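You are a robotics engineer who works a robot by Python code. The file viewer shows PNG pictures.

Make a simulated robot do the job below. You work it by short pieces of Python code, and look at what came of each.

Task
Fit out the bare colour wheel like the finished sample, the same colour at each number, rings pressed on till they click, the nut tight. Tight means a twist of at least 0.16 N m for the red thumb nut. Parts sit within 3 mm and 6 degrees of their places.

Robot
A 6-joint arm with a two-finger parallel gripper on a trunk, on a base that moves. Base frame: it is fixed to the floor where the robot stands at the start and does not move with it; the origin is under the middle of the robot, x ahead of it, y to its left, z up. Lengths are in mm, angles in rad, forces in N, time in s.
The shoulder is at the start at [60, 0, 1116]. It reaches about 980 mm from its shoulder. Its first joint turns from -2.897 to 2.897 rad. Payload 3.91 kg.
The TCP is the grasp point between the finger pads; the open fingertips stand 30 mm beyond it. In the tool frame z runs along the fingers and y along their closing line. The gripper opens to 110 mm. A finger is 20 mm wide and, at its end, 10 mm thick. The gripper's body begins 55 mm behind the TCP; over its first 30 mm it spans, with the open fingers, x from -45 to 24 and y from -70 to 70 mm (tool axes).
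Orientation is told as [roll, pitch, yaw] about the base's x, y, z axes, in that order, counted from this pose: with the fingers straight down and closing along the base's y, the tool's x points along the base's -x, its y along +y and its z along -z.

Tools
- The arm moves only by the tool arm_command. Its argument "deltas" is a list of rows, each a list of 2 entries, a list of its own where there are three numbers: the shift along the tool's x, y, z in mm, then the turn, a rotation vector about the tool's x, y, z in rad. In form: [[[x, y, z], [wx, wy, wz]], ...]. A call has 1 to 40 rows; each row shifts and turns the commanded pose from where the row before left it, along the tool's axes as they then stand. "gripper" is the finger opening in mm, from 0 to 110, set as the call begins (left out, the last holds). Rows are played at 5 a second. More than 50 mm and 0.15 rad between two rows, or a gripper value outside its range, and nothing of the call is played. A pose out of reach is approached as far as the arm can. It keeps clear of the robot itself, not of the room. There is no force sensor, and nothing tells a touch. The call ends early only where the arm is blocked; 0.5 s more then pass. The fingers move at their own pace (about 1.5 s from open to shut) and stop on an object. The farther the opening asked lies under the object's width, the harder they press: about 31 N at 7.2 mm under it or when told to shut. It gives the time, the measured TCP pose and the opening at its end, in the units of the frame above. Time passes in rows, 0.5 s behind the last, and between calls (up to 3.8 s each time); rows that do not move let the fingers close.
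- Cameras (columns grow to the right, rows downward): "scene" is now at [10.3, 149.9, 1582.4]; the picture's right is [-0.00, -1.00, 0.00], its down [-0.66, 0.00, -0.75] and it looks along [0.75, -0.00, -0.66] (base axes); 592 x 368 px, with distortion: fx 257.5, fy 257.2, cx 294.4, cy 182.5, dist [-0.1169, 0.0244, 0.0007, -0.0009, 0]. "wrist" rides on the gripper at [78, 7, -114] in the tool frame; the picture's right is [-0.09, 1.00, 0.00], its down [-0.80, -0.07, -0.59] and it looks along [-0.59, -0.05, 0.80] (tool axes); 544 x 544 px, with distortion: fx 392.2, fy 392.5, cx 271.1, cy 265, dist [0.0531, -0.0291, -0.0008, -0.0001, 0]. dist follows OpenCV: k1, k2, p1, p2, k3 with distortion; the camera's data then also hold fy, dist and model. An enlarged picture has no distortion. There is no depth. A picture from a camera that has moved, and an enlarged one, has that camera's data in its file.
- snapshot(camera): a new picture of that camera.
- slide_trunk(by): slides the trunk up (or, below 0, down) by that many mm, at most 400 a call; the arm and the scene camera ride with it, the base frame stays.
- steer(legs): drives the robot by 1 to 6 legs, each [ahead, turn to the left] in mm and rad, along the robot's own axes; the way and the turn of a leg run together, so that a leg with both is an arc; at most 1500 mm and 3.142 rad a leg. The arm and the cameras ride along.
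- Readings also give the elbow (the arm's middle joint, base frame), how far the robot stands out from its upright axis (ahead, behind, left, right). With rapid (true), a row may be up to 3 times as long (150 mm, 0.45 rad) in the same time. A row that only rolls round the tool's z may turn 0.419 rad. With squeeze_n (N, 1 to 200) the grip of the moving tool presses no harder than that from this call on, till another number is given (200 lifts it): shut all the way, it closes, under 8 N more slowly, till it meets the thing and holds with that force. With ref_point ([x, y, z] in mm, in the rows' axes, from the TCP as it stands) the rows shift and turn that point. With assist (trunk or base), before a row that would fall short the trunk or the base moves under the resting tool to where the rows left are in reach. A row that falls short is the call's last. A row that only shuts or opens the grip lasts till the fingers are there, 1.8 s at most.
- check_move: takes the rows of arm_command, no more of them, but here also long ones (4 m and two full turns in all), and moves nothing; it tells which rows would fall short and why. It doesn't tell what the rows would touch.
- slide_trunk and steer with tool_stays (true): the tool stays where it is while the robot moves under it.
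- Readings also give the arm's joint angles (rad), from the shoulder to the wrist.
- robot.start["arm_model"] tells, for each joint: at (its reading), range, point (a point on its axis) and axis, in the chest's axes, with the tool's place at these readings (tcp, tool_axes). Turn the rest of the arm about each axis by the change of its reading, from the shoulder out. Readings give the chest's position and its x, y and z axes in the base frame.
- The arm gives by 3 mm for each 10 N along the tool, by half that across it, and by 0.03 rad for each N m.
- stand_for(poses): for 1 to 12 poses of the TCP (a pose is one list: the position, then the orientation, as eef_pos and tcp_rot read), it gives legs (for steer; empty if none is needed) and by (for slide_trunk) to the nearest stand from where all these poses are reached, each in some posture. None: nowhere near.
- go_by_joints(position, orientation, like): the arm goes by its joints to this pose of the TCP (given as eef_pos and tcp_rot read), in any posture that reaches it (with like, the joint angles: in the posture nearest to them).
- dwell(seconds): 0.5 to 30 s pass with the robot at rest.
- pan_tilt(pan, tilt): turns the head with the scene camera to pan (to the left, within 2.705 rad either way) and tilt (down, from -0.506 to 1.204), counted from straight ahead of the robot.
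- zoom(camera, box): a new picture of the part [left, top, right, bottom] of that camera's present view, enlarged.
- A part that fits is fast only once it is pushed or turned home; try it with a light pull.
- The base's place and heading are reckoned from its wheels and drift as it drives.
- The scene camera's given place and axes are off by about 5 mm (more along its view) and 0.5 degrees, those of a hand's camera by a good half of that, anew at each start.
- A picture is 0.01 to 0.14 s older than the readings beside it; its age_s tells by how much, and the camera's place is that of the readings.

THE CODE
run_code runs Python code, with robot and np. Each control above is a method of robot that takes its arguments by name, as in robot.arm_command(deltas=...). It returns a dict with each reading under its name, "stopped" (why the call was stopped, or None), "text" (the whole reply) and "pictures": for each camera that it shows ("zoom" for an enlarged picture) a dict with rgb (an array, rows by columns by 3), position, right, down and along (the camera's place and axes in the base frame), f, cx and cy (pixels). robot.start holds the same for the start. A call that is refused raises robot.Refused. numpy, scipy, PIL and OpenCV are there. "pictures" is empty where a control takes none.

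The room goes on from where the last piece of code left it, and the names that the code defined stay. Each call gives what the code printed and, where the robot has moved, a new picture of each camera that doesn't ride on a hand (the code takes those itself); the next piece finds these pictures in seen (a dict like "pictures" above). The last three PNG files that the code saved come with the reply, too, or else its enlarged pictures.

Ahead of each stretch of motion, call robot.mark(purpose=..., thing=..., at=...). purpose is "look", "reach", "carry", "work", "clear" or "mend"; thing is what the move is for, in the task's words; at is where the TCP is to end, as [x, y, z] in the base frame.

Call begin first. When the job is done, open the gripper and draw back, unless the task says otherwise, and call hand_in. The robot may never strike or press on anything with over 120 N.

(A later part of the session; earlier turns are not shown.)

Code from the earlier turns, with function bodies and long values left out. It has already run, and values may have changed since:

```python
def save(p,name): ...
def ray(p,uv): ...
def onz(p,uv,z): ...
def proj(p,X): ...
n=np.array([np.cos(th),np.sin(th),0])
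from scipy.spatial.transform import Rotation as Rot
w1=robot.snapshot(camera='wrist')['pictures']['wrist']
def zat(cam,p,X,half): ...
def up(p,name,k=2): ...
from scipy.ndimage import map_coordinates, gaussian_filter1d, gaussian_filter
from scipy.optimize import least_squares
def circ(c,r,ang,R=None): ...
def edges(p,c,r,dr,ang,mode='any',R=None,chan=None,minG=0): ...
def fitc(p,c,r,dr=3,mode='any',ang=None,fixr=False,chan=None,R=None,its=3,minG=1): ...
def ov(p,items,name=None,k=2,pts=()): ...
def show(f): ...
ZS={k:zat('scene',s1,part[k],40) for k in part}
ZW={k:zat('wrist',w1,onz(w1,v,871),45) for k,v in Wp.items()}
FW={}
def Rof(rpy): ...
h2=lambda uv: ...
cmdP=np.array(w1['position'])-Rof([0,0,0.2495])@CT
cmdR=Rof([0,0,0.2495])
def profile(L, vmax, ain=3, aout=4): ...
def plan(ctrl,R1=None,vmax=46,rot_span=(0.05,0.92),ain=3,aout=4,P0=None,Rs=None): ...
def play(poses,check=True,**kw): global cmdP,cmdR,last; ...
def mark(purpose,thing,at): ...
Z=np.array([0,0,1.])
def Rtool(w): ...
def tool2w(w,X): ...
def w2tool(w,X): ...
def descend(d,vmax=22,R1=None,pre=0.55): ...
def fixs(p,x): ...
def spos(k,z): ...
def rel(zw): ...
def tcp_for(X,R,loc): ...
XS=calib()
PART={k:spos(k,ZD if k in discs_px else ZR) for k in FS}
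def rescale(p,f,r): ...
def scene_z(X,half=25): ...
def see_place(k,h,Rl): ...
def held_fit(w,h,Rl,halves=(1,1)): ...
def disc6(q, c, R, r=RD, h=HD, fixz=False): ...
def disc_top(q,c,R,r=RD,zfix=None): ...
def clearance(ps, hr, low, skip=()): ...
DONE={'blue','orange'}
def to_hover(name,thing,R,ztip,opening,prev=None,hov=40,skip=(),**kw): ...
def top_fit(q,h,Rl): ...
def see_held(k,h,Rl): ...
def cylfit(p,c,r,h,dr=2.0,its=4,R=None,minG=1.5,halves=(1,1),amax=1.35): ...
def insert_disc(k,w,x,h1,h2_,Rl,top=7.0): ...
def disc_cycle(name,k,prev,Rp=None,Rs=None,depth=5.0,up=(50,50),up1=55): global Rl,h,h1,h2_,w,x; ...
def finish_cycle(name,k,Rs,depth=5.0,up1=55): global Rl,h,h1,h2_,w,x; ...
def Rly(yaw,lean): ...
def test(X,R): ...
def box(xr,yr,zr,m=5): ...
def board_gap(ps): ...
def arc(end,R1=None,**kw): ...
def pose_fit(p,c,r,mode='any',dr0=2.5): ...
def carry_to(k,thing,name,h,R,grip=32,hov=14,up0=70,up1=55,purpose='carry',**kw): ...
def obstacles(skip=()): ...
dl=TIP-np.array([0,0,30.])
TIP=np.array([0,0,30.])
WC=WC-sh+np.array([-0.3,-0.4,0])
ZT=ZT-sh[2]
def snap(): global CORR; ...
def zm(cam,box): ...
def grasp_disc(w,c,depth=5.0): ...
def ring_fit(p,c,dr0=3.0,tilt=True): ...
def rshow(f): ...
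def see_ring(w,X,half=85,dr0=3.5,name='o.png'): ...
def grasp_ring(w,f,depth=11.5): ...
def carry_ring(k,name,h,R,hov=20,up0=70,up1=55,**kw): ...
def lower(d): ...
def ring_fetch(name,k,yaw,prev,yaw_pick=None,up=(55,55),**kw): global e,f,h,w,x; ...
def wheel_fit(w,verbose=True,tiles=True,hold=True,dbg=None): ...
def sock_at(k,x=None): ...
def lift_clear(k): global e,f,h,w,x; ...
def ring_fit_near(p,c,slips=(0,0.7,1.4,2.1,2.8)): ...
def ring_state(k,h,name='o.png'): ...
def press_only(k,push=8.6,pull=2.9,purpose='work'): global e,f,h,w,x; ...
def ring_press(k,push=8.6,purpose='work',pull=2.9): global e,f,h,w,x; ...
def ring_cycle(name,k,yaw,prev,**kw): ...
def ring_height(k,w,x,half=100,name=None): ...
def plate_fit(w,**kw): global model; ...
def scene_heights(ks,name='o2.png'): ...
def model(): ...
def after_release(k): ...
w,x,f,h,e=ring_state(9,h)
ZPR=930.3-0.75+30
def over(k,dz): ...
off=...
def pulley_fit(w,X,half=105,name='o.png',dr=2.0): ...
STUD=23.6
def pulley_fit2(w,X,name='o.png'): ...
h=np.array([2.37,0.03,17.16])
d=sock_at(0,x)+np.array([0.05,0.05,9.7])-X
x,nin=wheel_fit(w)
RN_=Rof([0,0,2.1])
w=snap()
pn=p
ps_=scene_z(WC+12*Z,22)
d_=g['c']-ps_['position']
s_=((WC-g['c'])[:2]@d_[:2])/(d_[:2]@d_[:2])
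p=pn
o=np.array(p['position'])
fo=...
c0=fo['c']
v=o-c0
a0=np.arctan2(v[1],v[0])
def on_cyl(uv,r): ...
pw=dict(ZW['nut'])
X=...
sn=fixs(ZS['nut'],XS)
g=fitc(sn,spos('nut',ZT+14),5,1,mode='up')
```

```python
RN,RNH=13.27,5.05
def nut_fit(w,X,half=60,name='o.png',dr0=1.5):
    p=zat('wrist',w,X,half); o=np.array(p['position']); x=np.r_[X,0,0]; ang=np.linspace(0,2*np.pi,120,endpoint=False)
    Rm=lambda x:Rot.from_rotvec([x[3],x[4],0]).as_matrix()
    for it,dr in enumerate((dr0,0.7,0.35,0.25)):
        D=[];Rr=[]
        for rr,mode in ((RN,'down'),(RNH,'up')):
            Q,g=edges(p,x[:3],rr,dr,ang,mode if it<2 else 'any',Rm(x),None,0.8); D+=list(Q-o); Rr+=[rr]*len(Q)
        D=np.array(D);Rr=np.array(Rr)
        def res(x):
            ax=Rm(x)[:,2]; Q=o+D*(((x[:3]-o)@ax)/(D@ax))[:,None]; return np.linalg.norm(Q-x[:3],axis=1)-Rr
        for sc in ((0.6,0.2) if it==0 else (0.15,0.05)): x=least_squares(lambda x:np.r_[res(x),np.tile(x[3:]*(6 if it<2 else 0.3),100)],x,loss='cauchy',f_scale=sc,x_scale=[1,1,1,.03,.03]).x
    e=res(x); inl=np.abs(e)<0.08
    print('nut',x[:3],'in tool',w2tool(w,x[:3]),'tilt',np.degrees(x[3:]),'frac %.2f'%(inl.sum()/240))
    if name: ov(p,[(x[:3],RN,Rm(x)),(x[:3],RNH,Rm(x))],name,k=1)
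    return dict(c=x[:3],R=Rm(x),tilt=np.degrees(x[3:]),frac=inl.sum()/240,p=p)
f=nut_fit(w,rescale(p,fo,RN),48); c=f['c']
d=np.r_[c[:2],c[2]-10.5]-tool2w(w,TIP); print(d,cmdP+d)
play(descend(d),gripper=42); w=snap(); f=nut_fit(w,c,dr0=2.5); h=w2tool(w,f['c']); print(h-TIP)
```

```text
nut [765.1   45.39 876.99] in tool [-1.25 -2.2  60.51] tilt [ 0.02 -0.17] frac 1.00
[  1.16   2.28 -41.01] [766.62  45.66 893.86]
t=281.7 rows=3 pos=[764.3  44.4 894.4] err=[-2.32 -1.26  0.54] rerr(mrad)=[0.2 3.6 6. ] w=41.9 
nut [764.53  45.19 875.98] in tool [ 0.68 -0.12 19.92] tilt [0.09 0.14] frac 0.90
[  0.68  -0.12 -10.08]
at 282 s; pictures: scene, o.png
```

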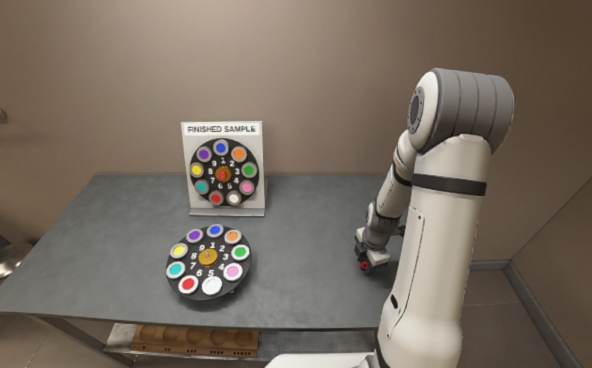

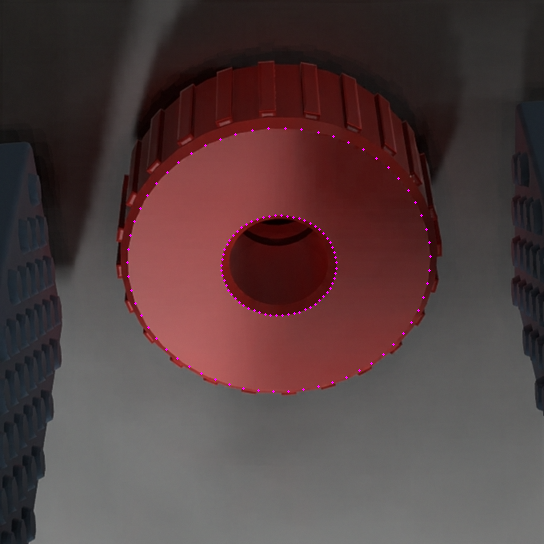

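```python
r=play([(cmdP,cmdR)],gripper=0); assert 23<r['gripper_width']<30
h[1]=0; Y0=3.9; RS_=Rof([0,0,Y0]); DONE.add('nut')
end=tcp_for(WC+Z*(STUD+8+16),RS_,h)
ps=arc(end,RS_,up0=75,up1=35,via=n*40,vmax=42); print(len(ps),clearance(ps,25,5.5))
mark('carry','red thumb nut',end-10*Z); r=play(ps); assert r['gripper_width']>23; print(r['text'])
w=snap(); x,nin=wheel_fit(w); f=nut_fit(w,tool2w(w,h)); h=w2tool(w,f['c']); print(f['c']-sock_at(0,x)); save(w,'o2.png')
```

```text
t=282.6 rows=1 pos=[763.8  43.6 895.4] err=[-2.82 -2.06  1.54] rerr(mrad)=[2.59 1.51 0.  ] w=26.8 
gap to sample 172
18 7.024618313172823
t=286.6 rows=18 pos=[643.7 492.3 988.1] err=[-1.85 -1.45  0.81] rerr(mrad)=[-1.37  1.45 -2.81] w=26.8 
time: 286.6
eef_pos: [643.7, 492.3, 988.1]
tcp_rot: [0.0, -0.002, -2.386]
gripper_width: 26.8
joint angles: [-0.831, 0.572, 0.0, 1.792, 0.0, 0.775, -2.819]
elbow: [507.4, 238.2, 1427.6]
joints allow a turn about the tool's z of: [5.76, -0.175]
trunk travel left (down, up): [-541.0, 69.0]
robot x, y, heading: [335.5, 8.6, 0.25]
stands out: [518.0, 260.0, 455.0, 263.0]
chest position: [334.7, 5.6, 1116.0]
chest axes: [[0.9691, 0.2468, -0.0001], [-0.2468, 0.9691, 0.0], [0.0001, 0.0, 1.0]]
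head pan, tilt: [-0.002, 0.724]
wheel [-1.91  0.02 -1.03] rot(mrad) [ 0.41  2.66 -0.14] rms 0.089 {0: (617, 661), 1: (32, 32), 2: (190, 190), 3: (220, 220), 4: (22, 22), 5: (51, 51), 6: (109, 109), 7: (220, 220), 8: (161, 161), 9: (19, 19), 10: (94, 166)}
nut [645.67 495.68 974.51] in tool [ 4.28  0.21 13.97] tilt [-0.11 -0.06] frac 0.51
[ 1.54  1.44 55.78]
at 287 s; pictures: scene, o.png, o2.png
```

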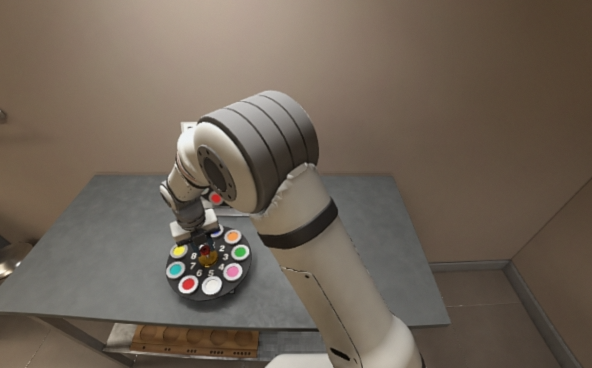

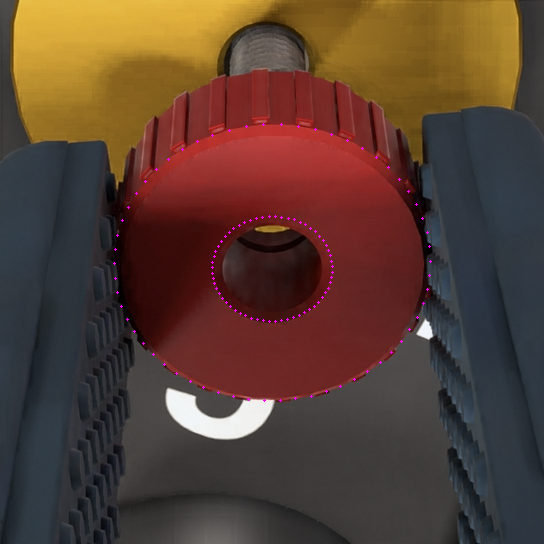

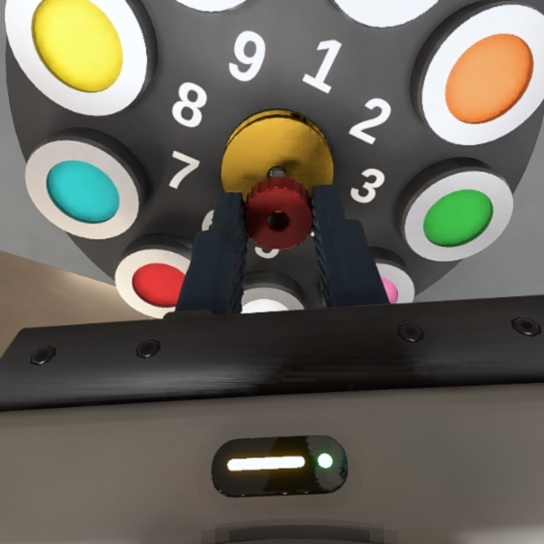

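```python
def nut_near(w,X,name='o.png',half=60,starts=((0,0),(0.4,0),(-0.4,0),(0,0.8),(0,-0.8),(0,1.6),(0,-1.6))):
    p=zat('wrist',w,X,half); o=np.array(p['position']); ang=np.linspace(0,2*np.pi,120,endpoint=False); best=None; ux=Rtool(w)[:,0]
    for sx,sz in starts:
        x=np.array(X)+sx*ux+sz*Z
        for dr in (0.33,0.25,0.2):
            D=[];Rr=[]
            for rr in (RN,RNH):
                Q,g=edges(p,x,rr,dr,ang,'any',None,None,0.5); D+=list(Q-o); Rr+=[rr]*len(Q)
            D=np.array(D);Rr=np.array(Rr)
            res=lambda x:np.linalg.norm((o+D*((x[2]-o[2])/D[:,2])[:,None]-x)[:,:2],axis=1)-Rr
            for sc in (0.12,0.05): x=least_squares(res,x,loss='cauchy',f_scale=sc).x
        fr=(np.abs(res(x))<0.07).sum()/240
        if best is None or fr>best[1]: best=(x,fr)
        if fr>0.8: break
    x,fr=best; print('nut in tool',w2tool(w,x),'frac %.2f'%fr)
    if name: ov(p,[(x,RN),(x,RNH)],name,k=2)
    return dict(c=x,frac=fr,p=p)
f=nut_near(w,tool2w(w,[0.68,0,19.92])); h=w2tool(w,f['c']); print(f['c']-sock_at(0,x))
p=zat('wrist',w,sock_at(0,x)+10*Z,70); v=np.array(p['position'])-WC; a0=np.arctan2(v[1],v[0])
g=fitc(p,sock_at(0,x)+9.7*Z,26.62,0.8,mode='down',ang=a0+np.linspace(-1.5,1.5,80)); print('pulley',show(g),g['c']-sock_at(0,x))
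```

```text
nut in tool [ 0.45  0.01 19.93] frac 0.84
[-1.39 -1.06 49.82]
pulley c=[643.92 494.26 928.44] r=26.62 rms=0.04 frac=0.96 [-0.22  0.02  9.7 ]
at 287 s; pictures: o.png
```

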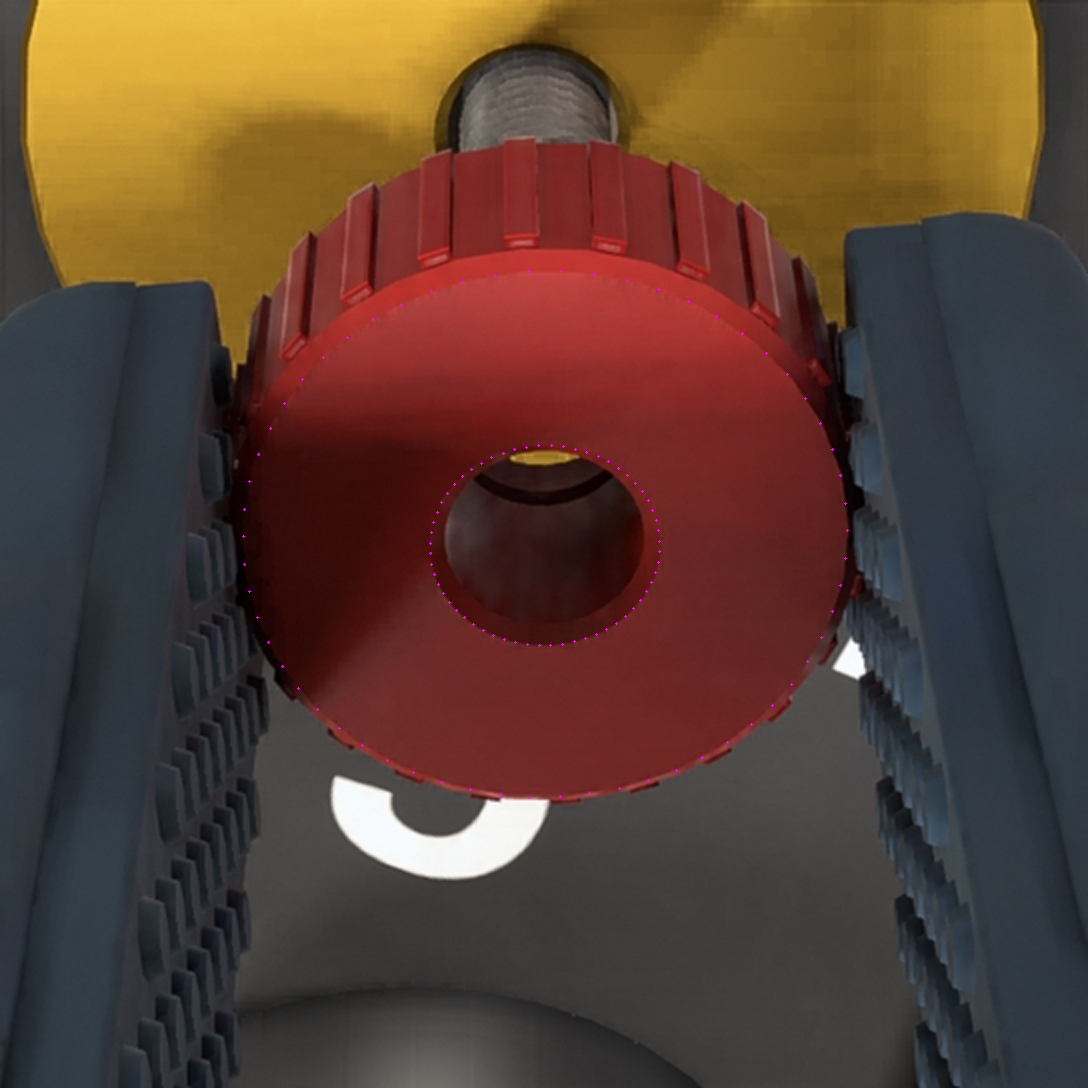

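```python
def nut_state(name='o.png'):
    global w,x,f,h,e
    w=snap(); x,nin=wheel_fit(w,verbose=False); f=nut_near(w,tool2w(w,h),name); h=w2tool(w,f['c']); e=f['c']-sock_at(0,x); print('nut - stud',e,'(%d)'%nin)
d=sock_at(0,x)+36.0*Z-f['c']; print(d)
play(lower(d)); nut_state()
up(scene_z(WC+25*Z,20),'o2.png')
```

```text
[  1.39   1.06 -13.82]
t=287.7 rows=4 pos=[645.4 492.4 974. ] err=[-1.53 -2.4   0.53] rerr(mrad)=[-1.37  1.45 -2.81] w=26.8 
nut in tool [ 0.49  0.01 19.86] frac 0.80
nut - stud [ 0.3  -0.13 36.21] (1576)
at 288 s; pictures: scene, o.png, o2.png
```

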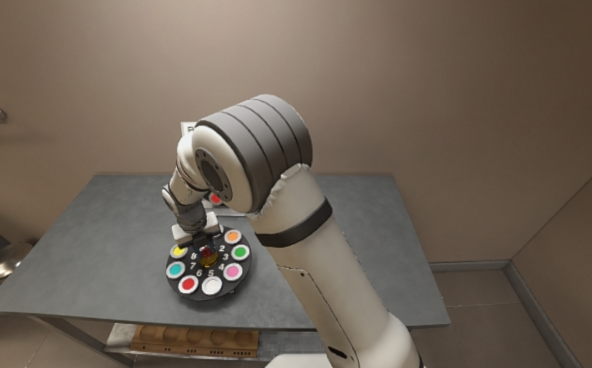

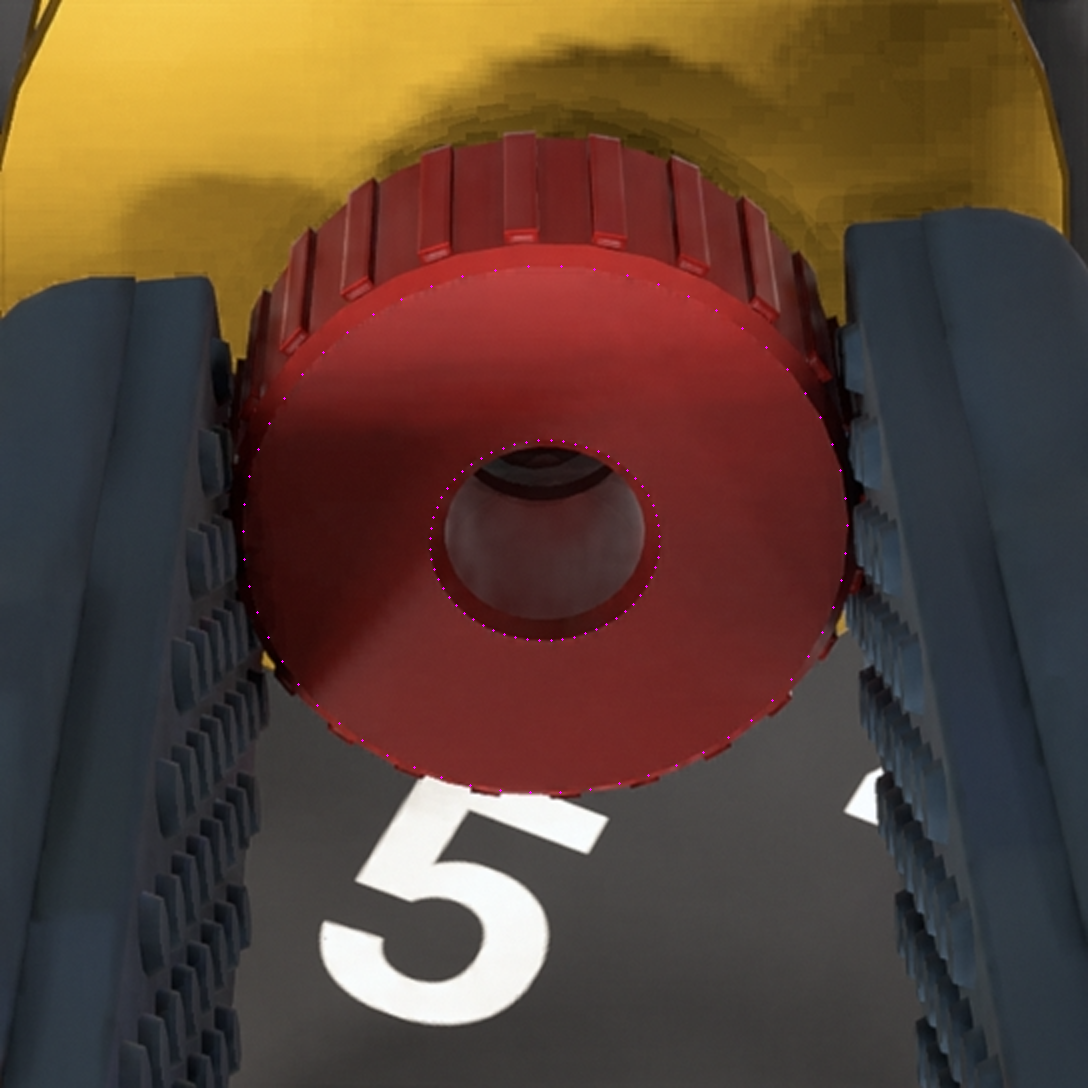

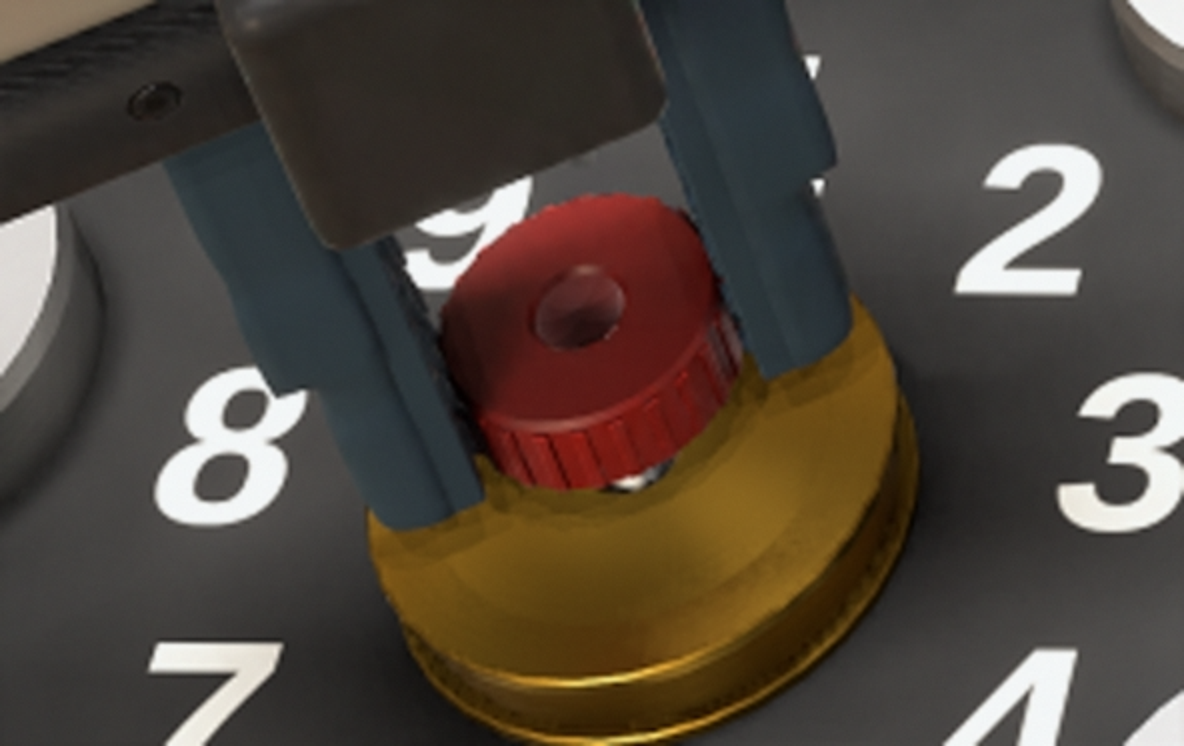

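```python
d=np.r_[-e[:2]*0.7,-5.0]
play([(cmdP+d*[1,1,0.45],cmdR),(cmdP+d*[1,1,0.8],cmdR),(cmdP+d,cmdR)]); nut_state(None); print('aimed 31.0')
up(scene_z(WC+25*Z,20),'o2.png')
```

```text
t=288.5 rows=3 pos=[645.9 493.2 970.1] err=[-0.82 -1.69  1.63] rerr(mrad)=[-1.37  1.45 -2.81] w=26.8 
nut in tool [ 0.65  0.04 19.99] frac 0.87
nut - stud [ 0.12  0.1  31.46] (1571)
aimed 31.0
at 289 s; pictures: scene, o2.png
```

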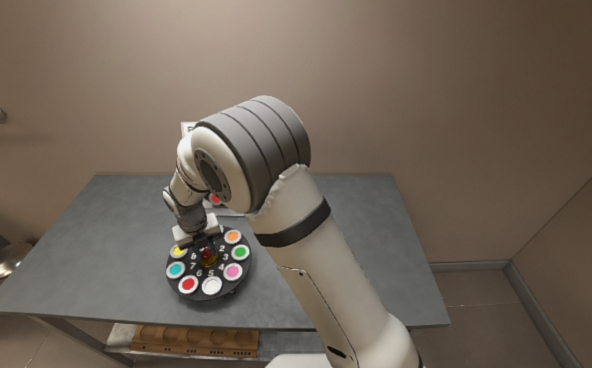

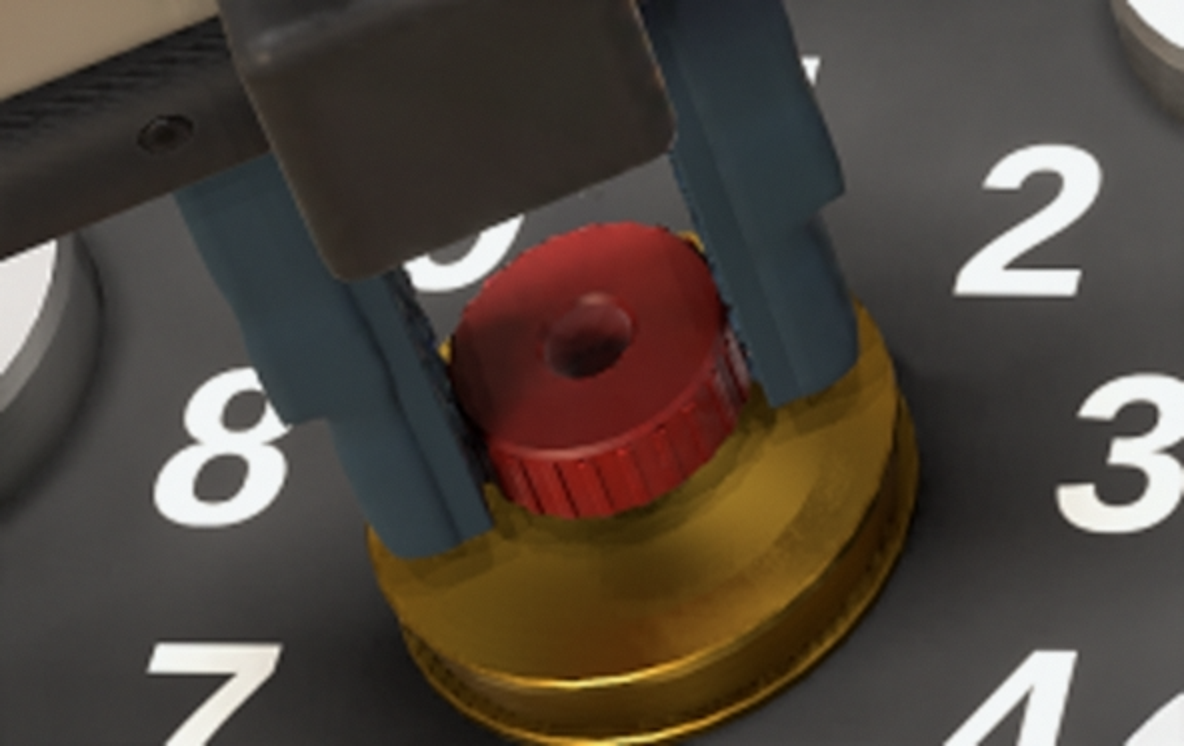

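```python
d=np.r_[0,0,-3.0]
play([(cmdP+d*0.6,cmdR),(cmdP+d,cmdR)]); nut_state(None); print('aimed 28.2')
```

```text
t=289.1 rows=2 pos=[645.9 493.1 970.1] err=[-0.82 -1.79  4.63] rerr(mrad)=[-1.37  1.45 -2.81] w=26.8 
nut in tool [ 0.63  0.04 20.02] frac 0.80
nut - stud [ 0.1   0.06 31.42] (1571)
aimed 28.2
at 289 s; pictures: scene, 1243_zoom.png, 1244_zoom.png, 1245_zoom.png
```

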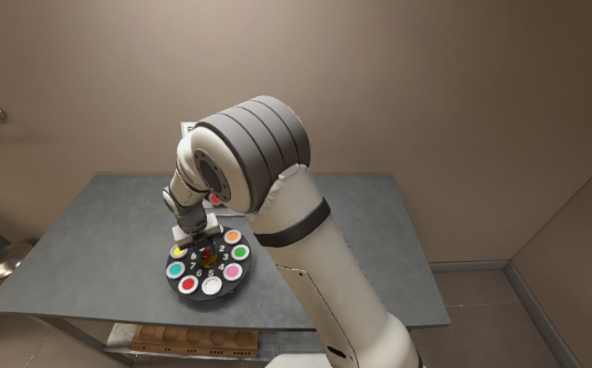

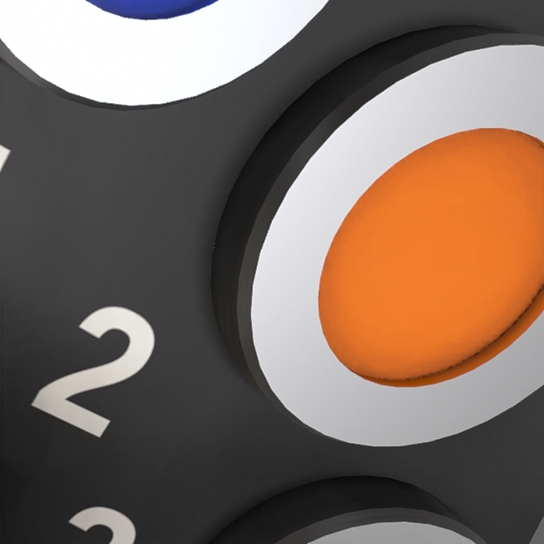

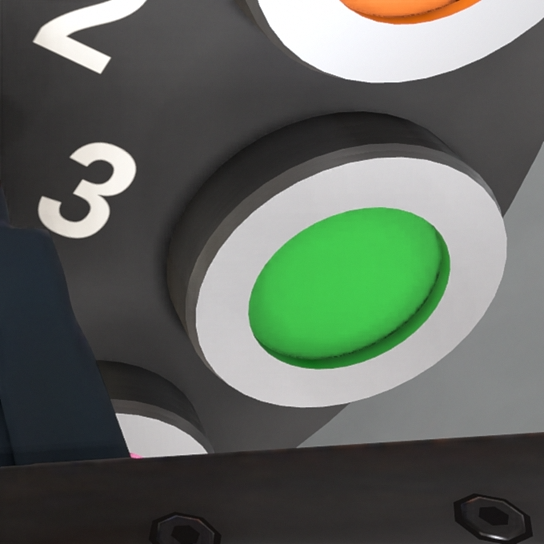

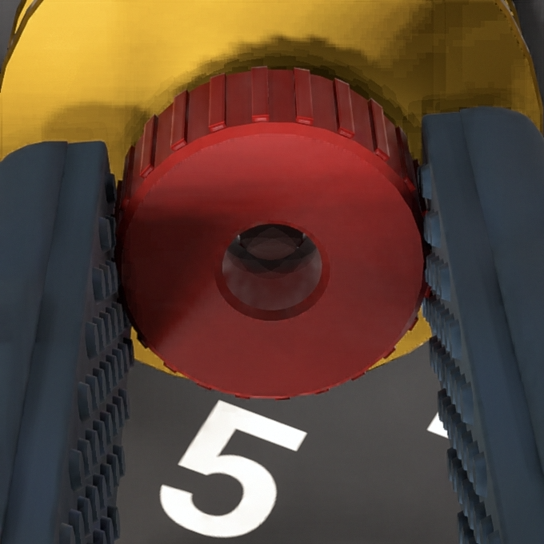

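```python
def rows_of(poses):
    p,R=cmdP,cmdR; rows=[]
    for q,Q in poses:
        rows.append([[float(round(v,6))+0.0 for v in R.T@(q-p)],[float(round(v,8))+0.0 for v in Rot.from_matrix(R.T@Q).as_rotvec()]]); p,R=q,Q
    return rows
def roll(P,R,ang,vmax=0.41,ain=2,aout=2):
    s=profile(abs(ang),vmax,ain,aout); return [(P,R@Rot.from_rotvec([0,0,ang*u]).as_matrix()) for u in s]
P1=cmdP+cmdR@np.array([0.55,0,0])+0.6*Z
mark('work','red thumb nut',P1)
ps=[(P1,cmdR)]+roll(P1,cmdR,5.65,vmax=0.36,ain=3)
print(robot.check_move(deltas=rows_of(ps))['text'])
r=play(ps); nut_state(); print(r['joint angles'])
```

```text
every row is in reach
t=293.3 rows=19 pos=[645.7 493.4 970.1] err=[-1.42 -1.87  4.03] rerr(mrad)=[-1.34 -1.79  2.  ] w=26.8 
nut in tool [ 0.59  0.05 20.07] frac 0.90
nut - stud [ 0.11  0.14 30.25] (1560)
[-0.829, 0.607, 0.0, 1.794, -0.003, 0.74, 2.829]
at 293 s; pictures: scene, o.png
```

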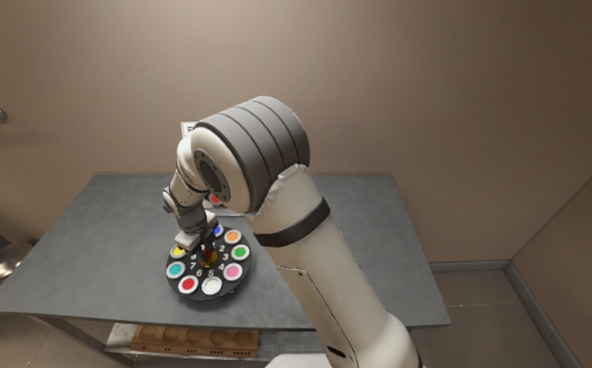

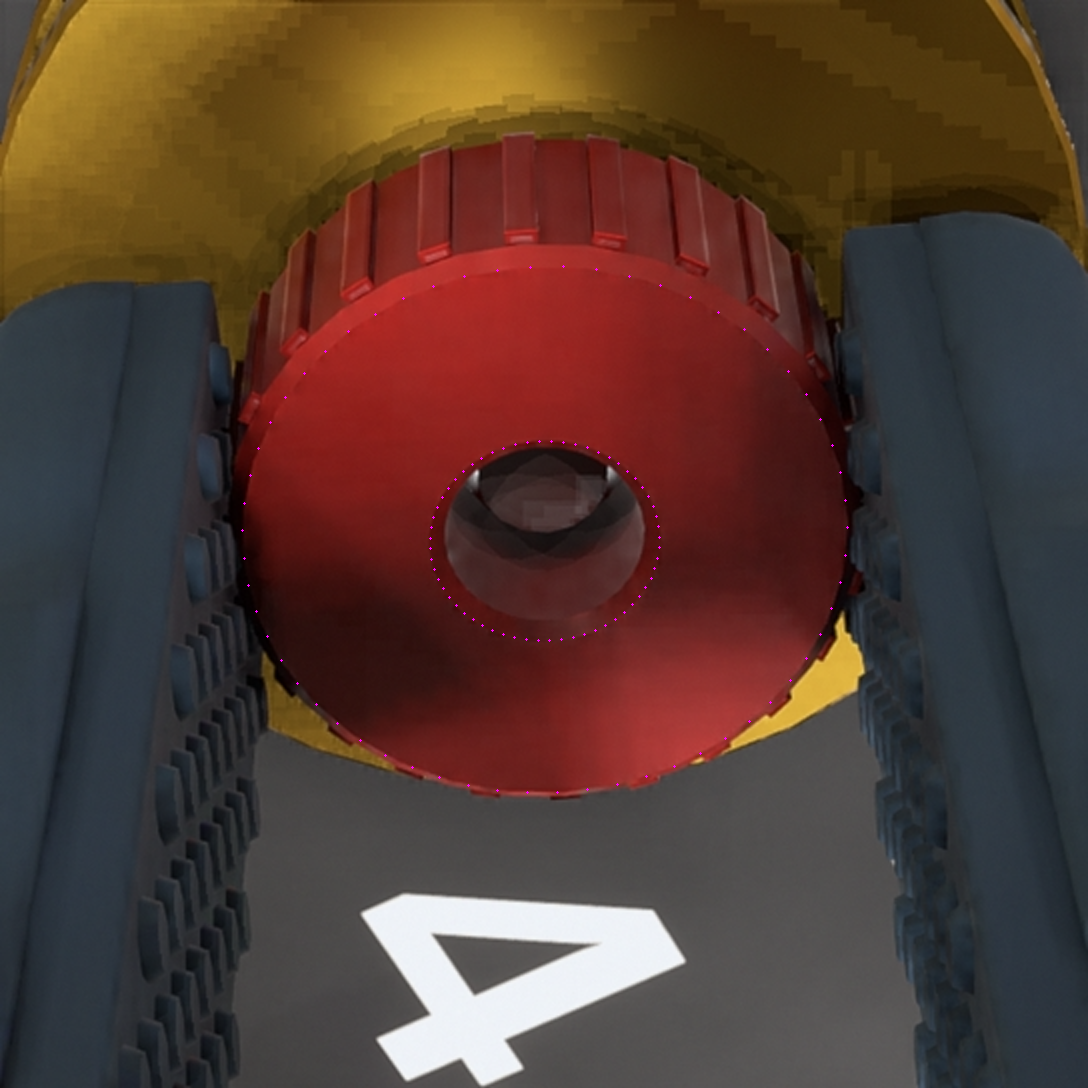

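```python
def rib_phase(w,c):
    p=zat('wrist',w,c,55); Rt=Rtool(w); ux=Rt[:,0]; a0=np.arctan2(ux[1],ux[0]); a=np.linspace(-0.785,0.785,721)
    g=p['rgb'].astype(float)[...,0]; prof=0
    for z in np.linspace(4,10,13):
        uv=proj(p,circ(np.array(c)-z*Z,14.2,a0+a)); prof=prof+map_coordinates(g,[uv[:,1],uv[:,0]],order=1)
    G=np.abs(gaussian_filter1d(np.log(prof+20),2.5,order=1)); G=np.sqrt(G); G-=G.mean(); zc=(G*np.exp(-24j*a)).sum()
    ph=np.degrees(-np.angle(zc)/24); print('rib phase in hand %.1f deg, in world %.1f (mod 15), strength %.2f'%(ph,(ph+np.degrees(a0))%15,abs(zc)/np.abs(G).sum()))
    return ph,(ph+np.degrees(a0))%15
def stroke(ang=5.65,back=5.65):
    global h
    mark('work','red thumb nut',cmdP)
    play([(cmdP,cmdR)]+roll(cmdP,cmdR,-back),gripper=37)
    w_=snap(); g=nut_fit(w_,tool2w(w_,h),name=None,dr0=2.0); hn=w2tool(w_,g['c'])
    x_,_=wheel_fit(w_,verbose=False); Xn=sock_at(0,x_)+[0.1,0.1,e[2]]; g=nut_near(w_,Xn,None); hn=w2tool(w_,g['c']); print('free nut height %.2f'%(g['c']-sock_at(0,x_))[2])
    ph0=rib_phase(w_,g['c'])[0]; assert np.hypot(hn[0],hn[1])<2.5 and 15.5<hn[2]<23
    h=hn*[1,0,1]; P1=cmdP+cmdR@np.array([hn[0]*0.6,hn[1]*0.6,0])-1.1*Z*ang/5.65
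    z_before=e[2]
    r=play([(cmdP,cmdR),(P1,cmdR)]+roll(P1,cmdR,ang),gripper=0); nut_state()
    ph1=rib_phase(w,f['c'])[0]; print('sank %.2f, slip in fingers %.1f deg (mod 15), j7 %.2f'%(z_before-e[2],(ph1-ph0+7.5)%15-7.5,r['joint angles'][6]))
    return z_before-e[2]
rib_phase(w,f['c'])
s_=stroke()
if s_>0.9: s_=stroke()
```

```text
rib phase in hand -0.6 deg, in world 4.2 (mod 15), strength 0.24
t=297.6 rows=17 pos=[645.  493.9 969.6] err=[-2.12 -1.37  3.53] rerr(mrad)=[-0.65  2.14  0.18] w=37.1 
nut [644.91 494.   949.57] in tool [ 0.33 -0.13 18.31] tilt [-0.29  0.71] frac 0.75
nut in tool [ 0.45 -0.12 18.18] frac 0.84
free nut height 30.39
rib phase in hand 4.8 deg, in world 3.5 (mod 15), strength 0.21
t=302.4 rows=18 pos=[646.5 493.  966.4] err=[-0.77 -2.51  1.43] rerr(mrad)=[-1.79  1.35 -6.  ] w=26.5 
nut in tool [-0.02  0.04 18.31] frac 0.85
nut - stud [ 0.14  0.12 29.12] (1520)
rib phase in hand 5.4 deg, in world 10.0 (mod 15), strength 0.23
sank 1.13, slip in fingers 0.6 deg (mod 15), j7 2.83
t=306.5 rows=17 pos=[646.6 493.2 967.7] err=[-0.67 -2.31  2.73] rerr(mrad)=[1.45 1.38 1.19] w=36.7 
nut [646.11 494.83 948.66] in tool [-0.66  0.49 18.65] tilt [-0.41  0.3 ] frac 0.71
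nut in tool [-0.6   0.49 18.64] frac 0.85
free nut height 29.13
rib phase in hand -3.9 deg, in world 9.7 (mod 15), strength 0.23
t=310.9 rows=18 pos=[645.4 494.6 965.7] err=[-1.81 -0.45  1.83] rerr(mrad)=[-0.89 -4.92  2.  ] w=25.2 
nut in tool [-0.78  0.06 18.71] frac 0.88
nut - stud [ 0.16  0.15 28.01] (1539)
rib phase in hand -5.0 deg, in world 14.9 (mod 15), strength 0.27
sank 1.11, slip in fingers -1.1 deg (mod 15), j7 2.83
at 311 s; pictures: scene, o.png
```

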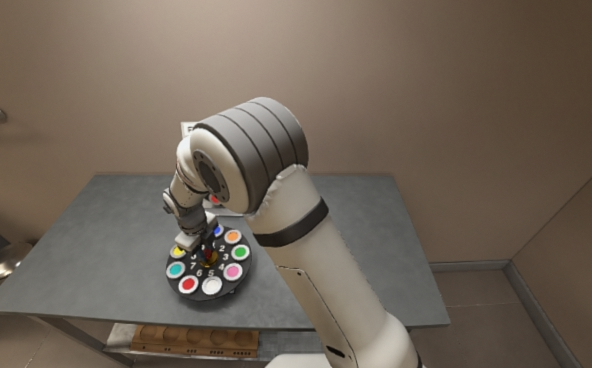

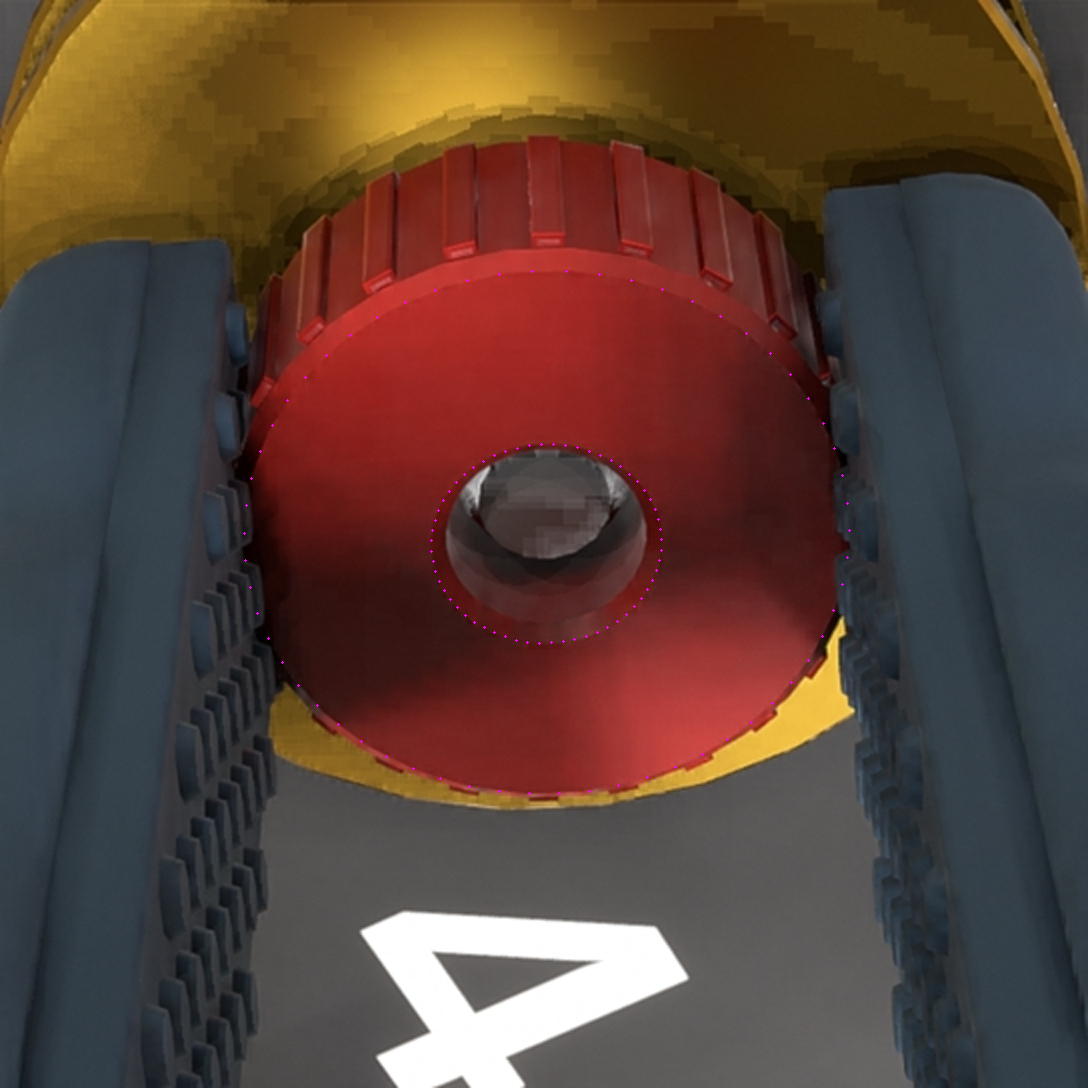

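```python
s_=stroke()
assert s_>0.95
s_=stroke(ang=2.8)
```

```text
t=315.2 rows=17 pos=[645.9 493.4 966.5] err=[-1.31 -1.65  2.63] rerr(mrad)=[-3.51  0.81 -1.81] w=37.4 
nut [647.5  497.21 953.72] in tool [ 3.87  0.   12.47] tilt [-0.09  0.57] frac 0.44
nut in tool [-0.11 -0.18 18.68] frac 0.79
free nut height 28.06
rib phase in hand 0.5 deg, in world 14.0 (mod 15), strength 0.22
t=320.1 rows=18 pos=[645.6 493.8 966.1] err=[-1.48 -1.28  3.33] rerr(mrad)=[-2.15 -0.63  2.  ] w=25.7 
nut in tool [-0.48  0.04 19.56] frac 0.83
nut - stud [ 0.14  0.06 26.76] (1514)
rib phase in hand 1.1 deg, in world 5.9 (mod 15), strength 0.23
sank 1.26, slip in fingers 0.5 deg (mod 15), j7 2.83
t=324.4 rows=17 pos=[645.9 493.5 963.9] err=[-1.18 -1.58  1.13] rerr(mrad)=[-1.31  4.28  3.18] w=36.7 
nut [647.31 495.47 952.98] in tool [ 4.04  0.3  12.  ] tilt [-0.4   0.44] frac 0.52
nut in tool [ 0.16  0.11 18.04] frac 0.82
free nut height 26.87
rib phase in hand 7.2 deg, in world 5.8 (mod 15), strength 0.23
t=327.5 rows=11 pos=[645.7 493.5 963.3] err=[-1.5  -1.6   1.08] rerr(mrad)=[ 3.58 -1.78 18.  ] w=25.0 
nut in tool [-0.75  0.04 17.81] frac 0.84
nut - stud [-0.02  0.01 26.28] (1606)
rib phase in hand -5.0 deg, in world 14.1 (mod 15), strength 0.31
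sank 0.48, slip in fingers 2.8 deg (mod 15), j7 -0.04
at 328 s; pictures: scene, o.png
```

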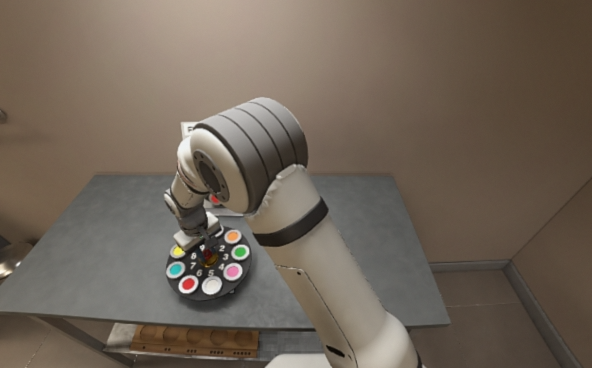

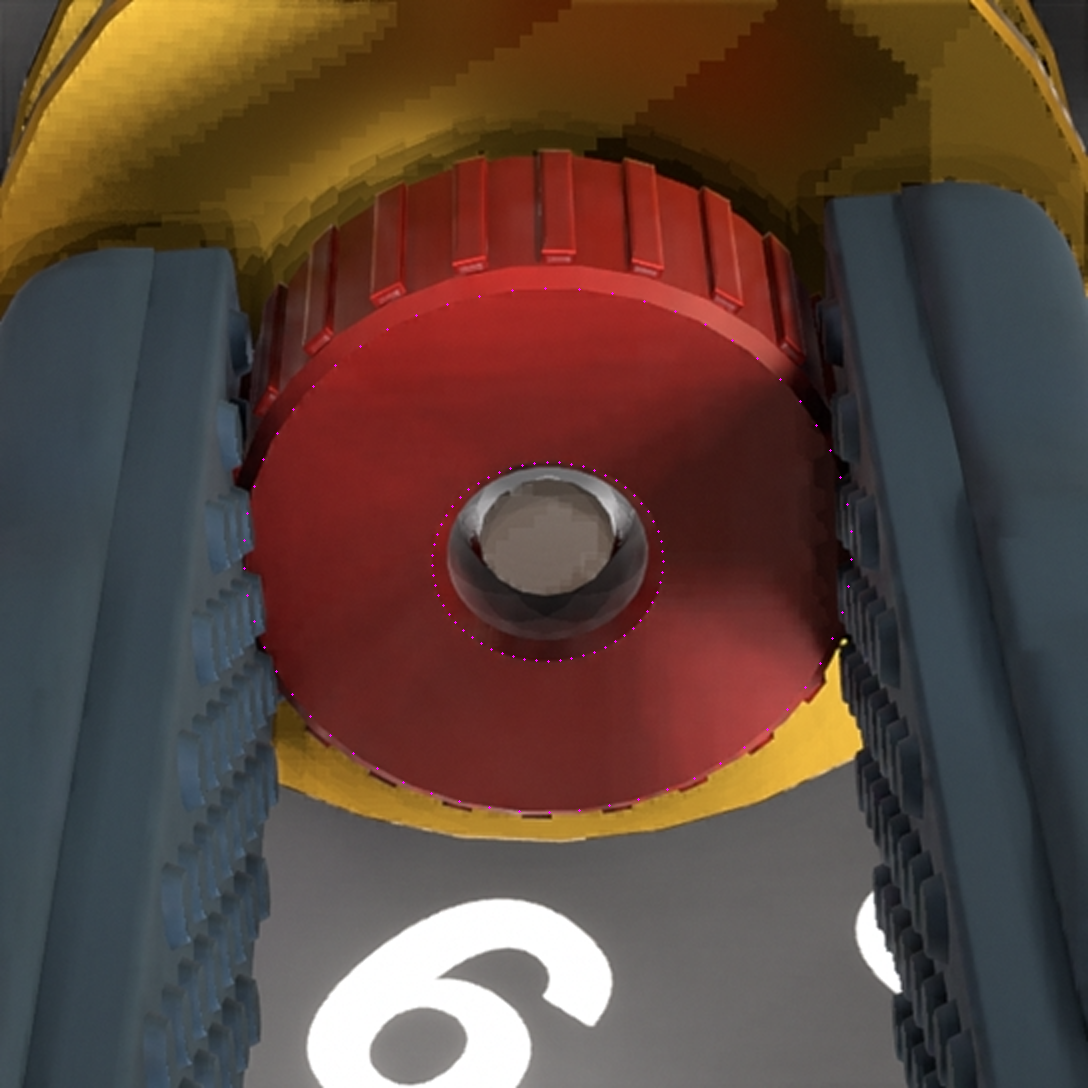

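```python
pw0=rib_phase(w,f['c'])[1]; z0_=e[2]
r=play(roll(cmdP,cmdR,0.125,vmax=0.06,ain=1,aout=1)); nut_state(); pw1=rib_phase(w,f['c'])[1]
print('nut turned %.1f deg clockwise of 7.2; sank %.2f; j7 %s'%(-((pw1-pw0+7.5)%15-7.5),z0_-e[2],r['joint angles'][6]))
```

```text
rib phase in hand -5.0 deg, in world 14.1 (mod 15), strength 0.32
t=328.5 rows=3 pos=[646.  493.9 963.3] err=[-1.2  -1.2   1.08] rerr(mrad)=[ 1.66 -1.11 16.  ] w=26.1 
nut in tool [-0.21  0.03 17.76] frac 0.83
nut - stud [-0.    0.04 26.3 ] (1599)
rib phase in hand 2.3 deg, in world 14.0 (mod 15), strength 0.39
nut turned 0.1 deg clockwise of 7.2; sank -0.02; j7 0.087
at 328 s; pictures: scene, o.png
```

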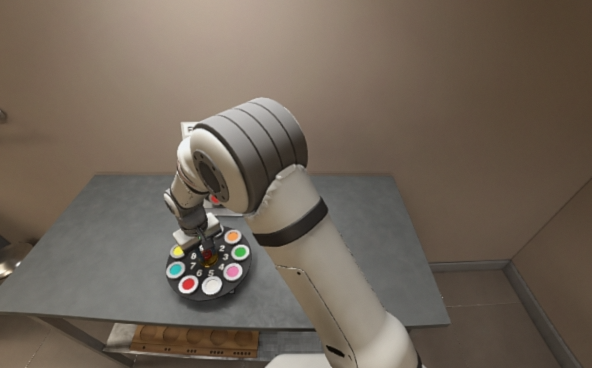

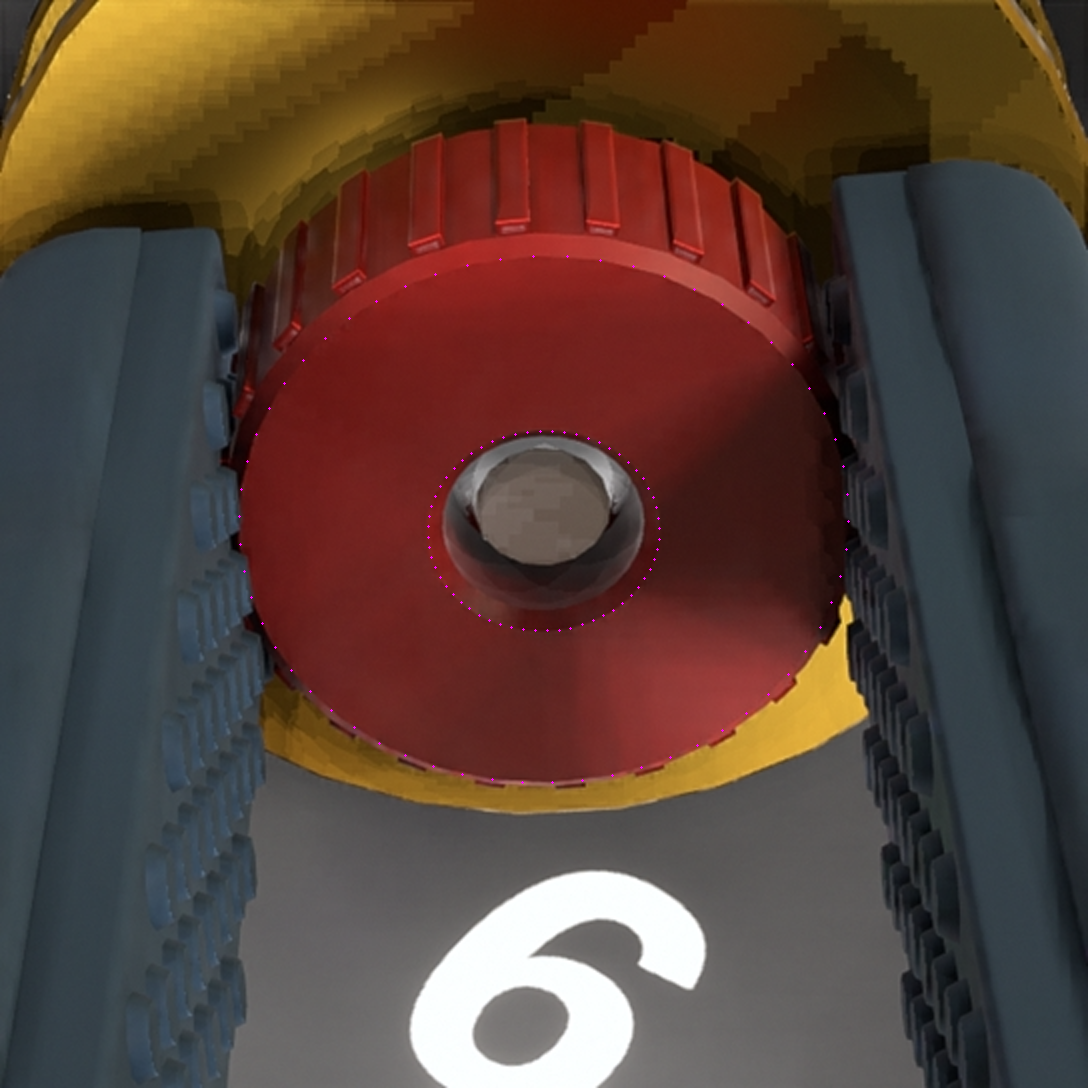

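```python
mark('clear','red thumb nut',cmdP+25*Z); r=play([(cmdP,cmdR)],gripper=68)
w=snap(); x,nin=wheel_fit(w,verbose=False); g=nut_near(w,sock_at(0,x)+26.3*Z,None); print('nut',g['c']-sock_at(0,x)); rib_phase(w,g['c'])
def to_ring(k,yaw):
    global w,x,h,e
    R=Rof([0,0,np.radians(yaw)]); end=np.r_[sock_at(k)[:2]+off[:2],ZPR+8]
    mark('reach','ring for socket %d'%k,end-19*Z)
    top=max(cmdP[2]+34,ZPR+22) 
    ps=plan([np.r_[cmdP[:2],top-6],np.r_[cmdP[:2],top+4],np.r_[end[:2],top],end],R,vmax=30,ain=2,aout=2,rot_span=(0.3,0.9))
    print(np.array([p-WC for p,_ in ps]).round().T)
    play(ps)
    w=snap(); x,nin=plate_fit(w); g=ring_height(k,w,x,half=105); c=g['c']
    d=np.r_[c[:2],c[2]-11]-tool2w(w,TIP); assert np.linalg.norm(d[:2])<4
    play(descend(d,vmax=12)); w=snap(); x,nin=plate_fit(w); g=ring_height(k,w,x,half=105); h=w2tool(w,g['c']); e=g['c']-sock_at(k,x); print('in tool',h)
def pulse(k,peak=3.1):
    global w,x
    mark('work','ring for socket %d'%k,cmdP); P0=cmdP+cmdR@np.array([0,h[1]*0.7,0])
    play([(cmdP,cmdR)]+[(P0+s*Z,cmdR) for s in (0,1.6,peak,peak,1.6,0.6)],gripper=44)
    w=snap(); x,nin=plate_fit(w); g=ring_height(k,w,x,half=105,name='o.png'); rise=(g['c']-sock_at(k,x))[2]-e[2]; print('rise %.2f'%rise,'in tool',w2tool(w,g['c'])); return rise
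to_ring(2,62)
pulse(2)
```

```text
t=329.4 rows=1 pos=[645.7 494.2 963.1] err=[-1.5  -0.9   0.88] rerr(mrad)=[ 1.93 -2.51  3.  ] w=67.4 
nut in tool [-0.09  0.03 17.45] frac 0.82
nut [ 0.01 -0.03 26.33]
rib phase in hand 3.4 deg, in world 14.4 (mod 15), strength 0.36
[[  1.  14.  39.  64.  83.  86.]
 [  1.  -5. -18. -30. -39. -41.]
 [ 51.  70.  73.  68.  55.  48.]]
t=331.0 rows=6 pos=[729.8 451.6 968.4] err=[-2.1  -2.    0.85] rerr(mrad)=[-4.   1.  -3.1] w=67.4 
wheel [-2.99  0.84 -0.38] rot(mrad) [-0.3  -2.75  1.96] rms 0.053 {0: (417, 419), 10: (50, 50)}
ring 2 - socket [ 0.28  0.13 11.14] tilt [-0.06  0.13] frac 0.95
t=331.9 rows=3 pos=[730.5 453.1 950. ] err=[-1.29 -1.54  1.45] rerr(mrad)=[-4.94 -0.76 -3.1 ] w=67.4 
wheel [-0.52  1.37 -0.05] rot(mrad) [-0.47 -2.71  0.93] rms 0.055 {0: (343, 344), 10: (52, 52)}
ring 2 - socket [ 0.28  0.13 11.18] tilt [-0.11  0.07] frac 0.95
in tool [ 0.44 -0.15 20.05]
t=334.1 rows=7 pos=[730.  453.6 951.2] err=[-1.88 -0.98  2.05] rerr(mrad)=[-4.   1.  -3.1] w=51.4 
wheel [-1.47 -0.41 -0.42] rot(mrad) [ 0.6  -3.34  0.05] rms 0.054 {0: (458, 461), 10: (72, 72)}
ring 2 - socket [ 0.61  0.52 12.69] tilt [-0.16  0.05] frac 0.93
rise 1.51 in tool [-0.2   0.   19.12]
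at 334 s; pictures: scene, o.png
```

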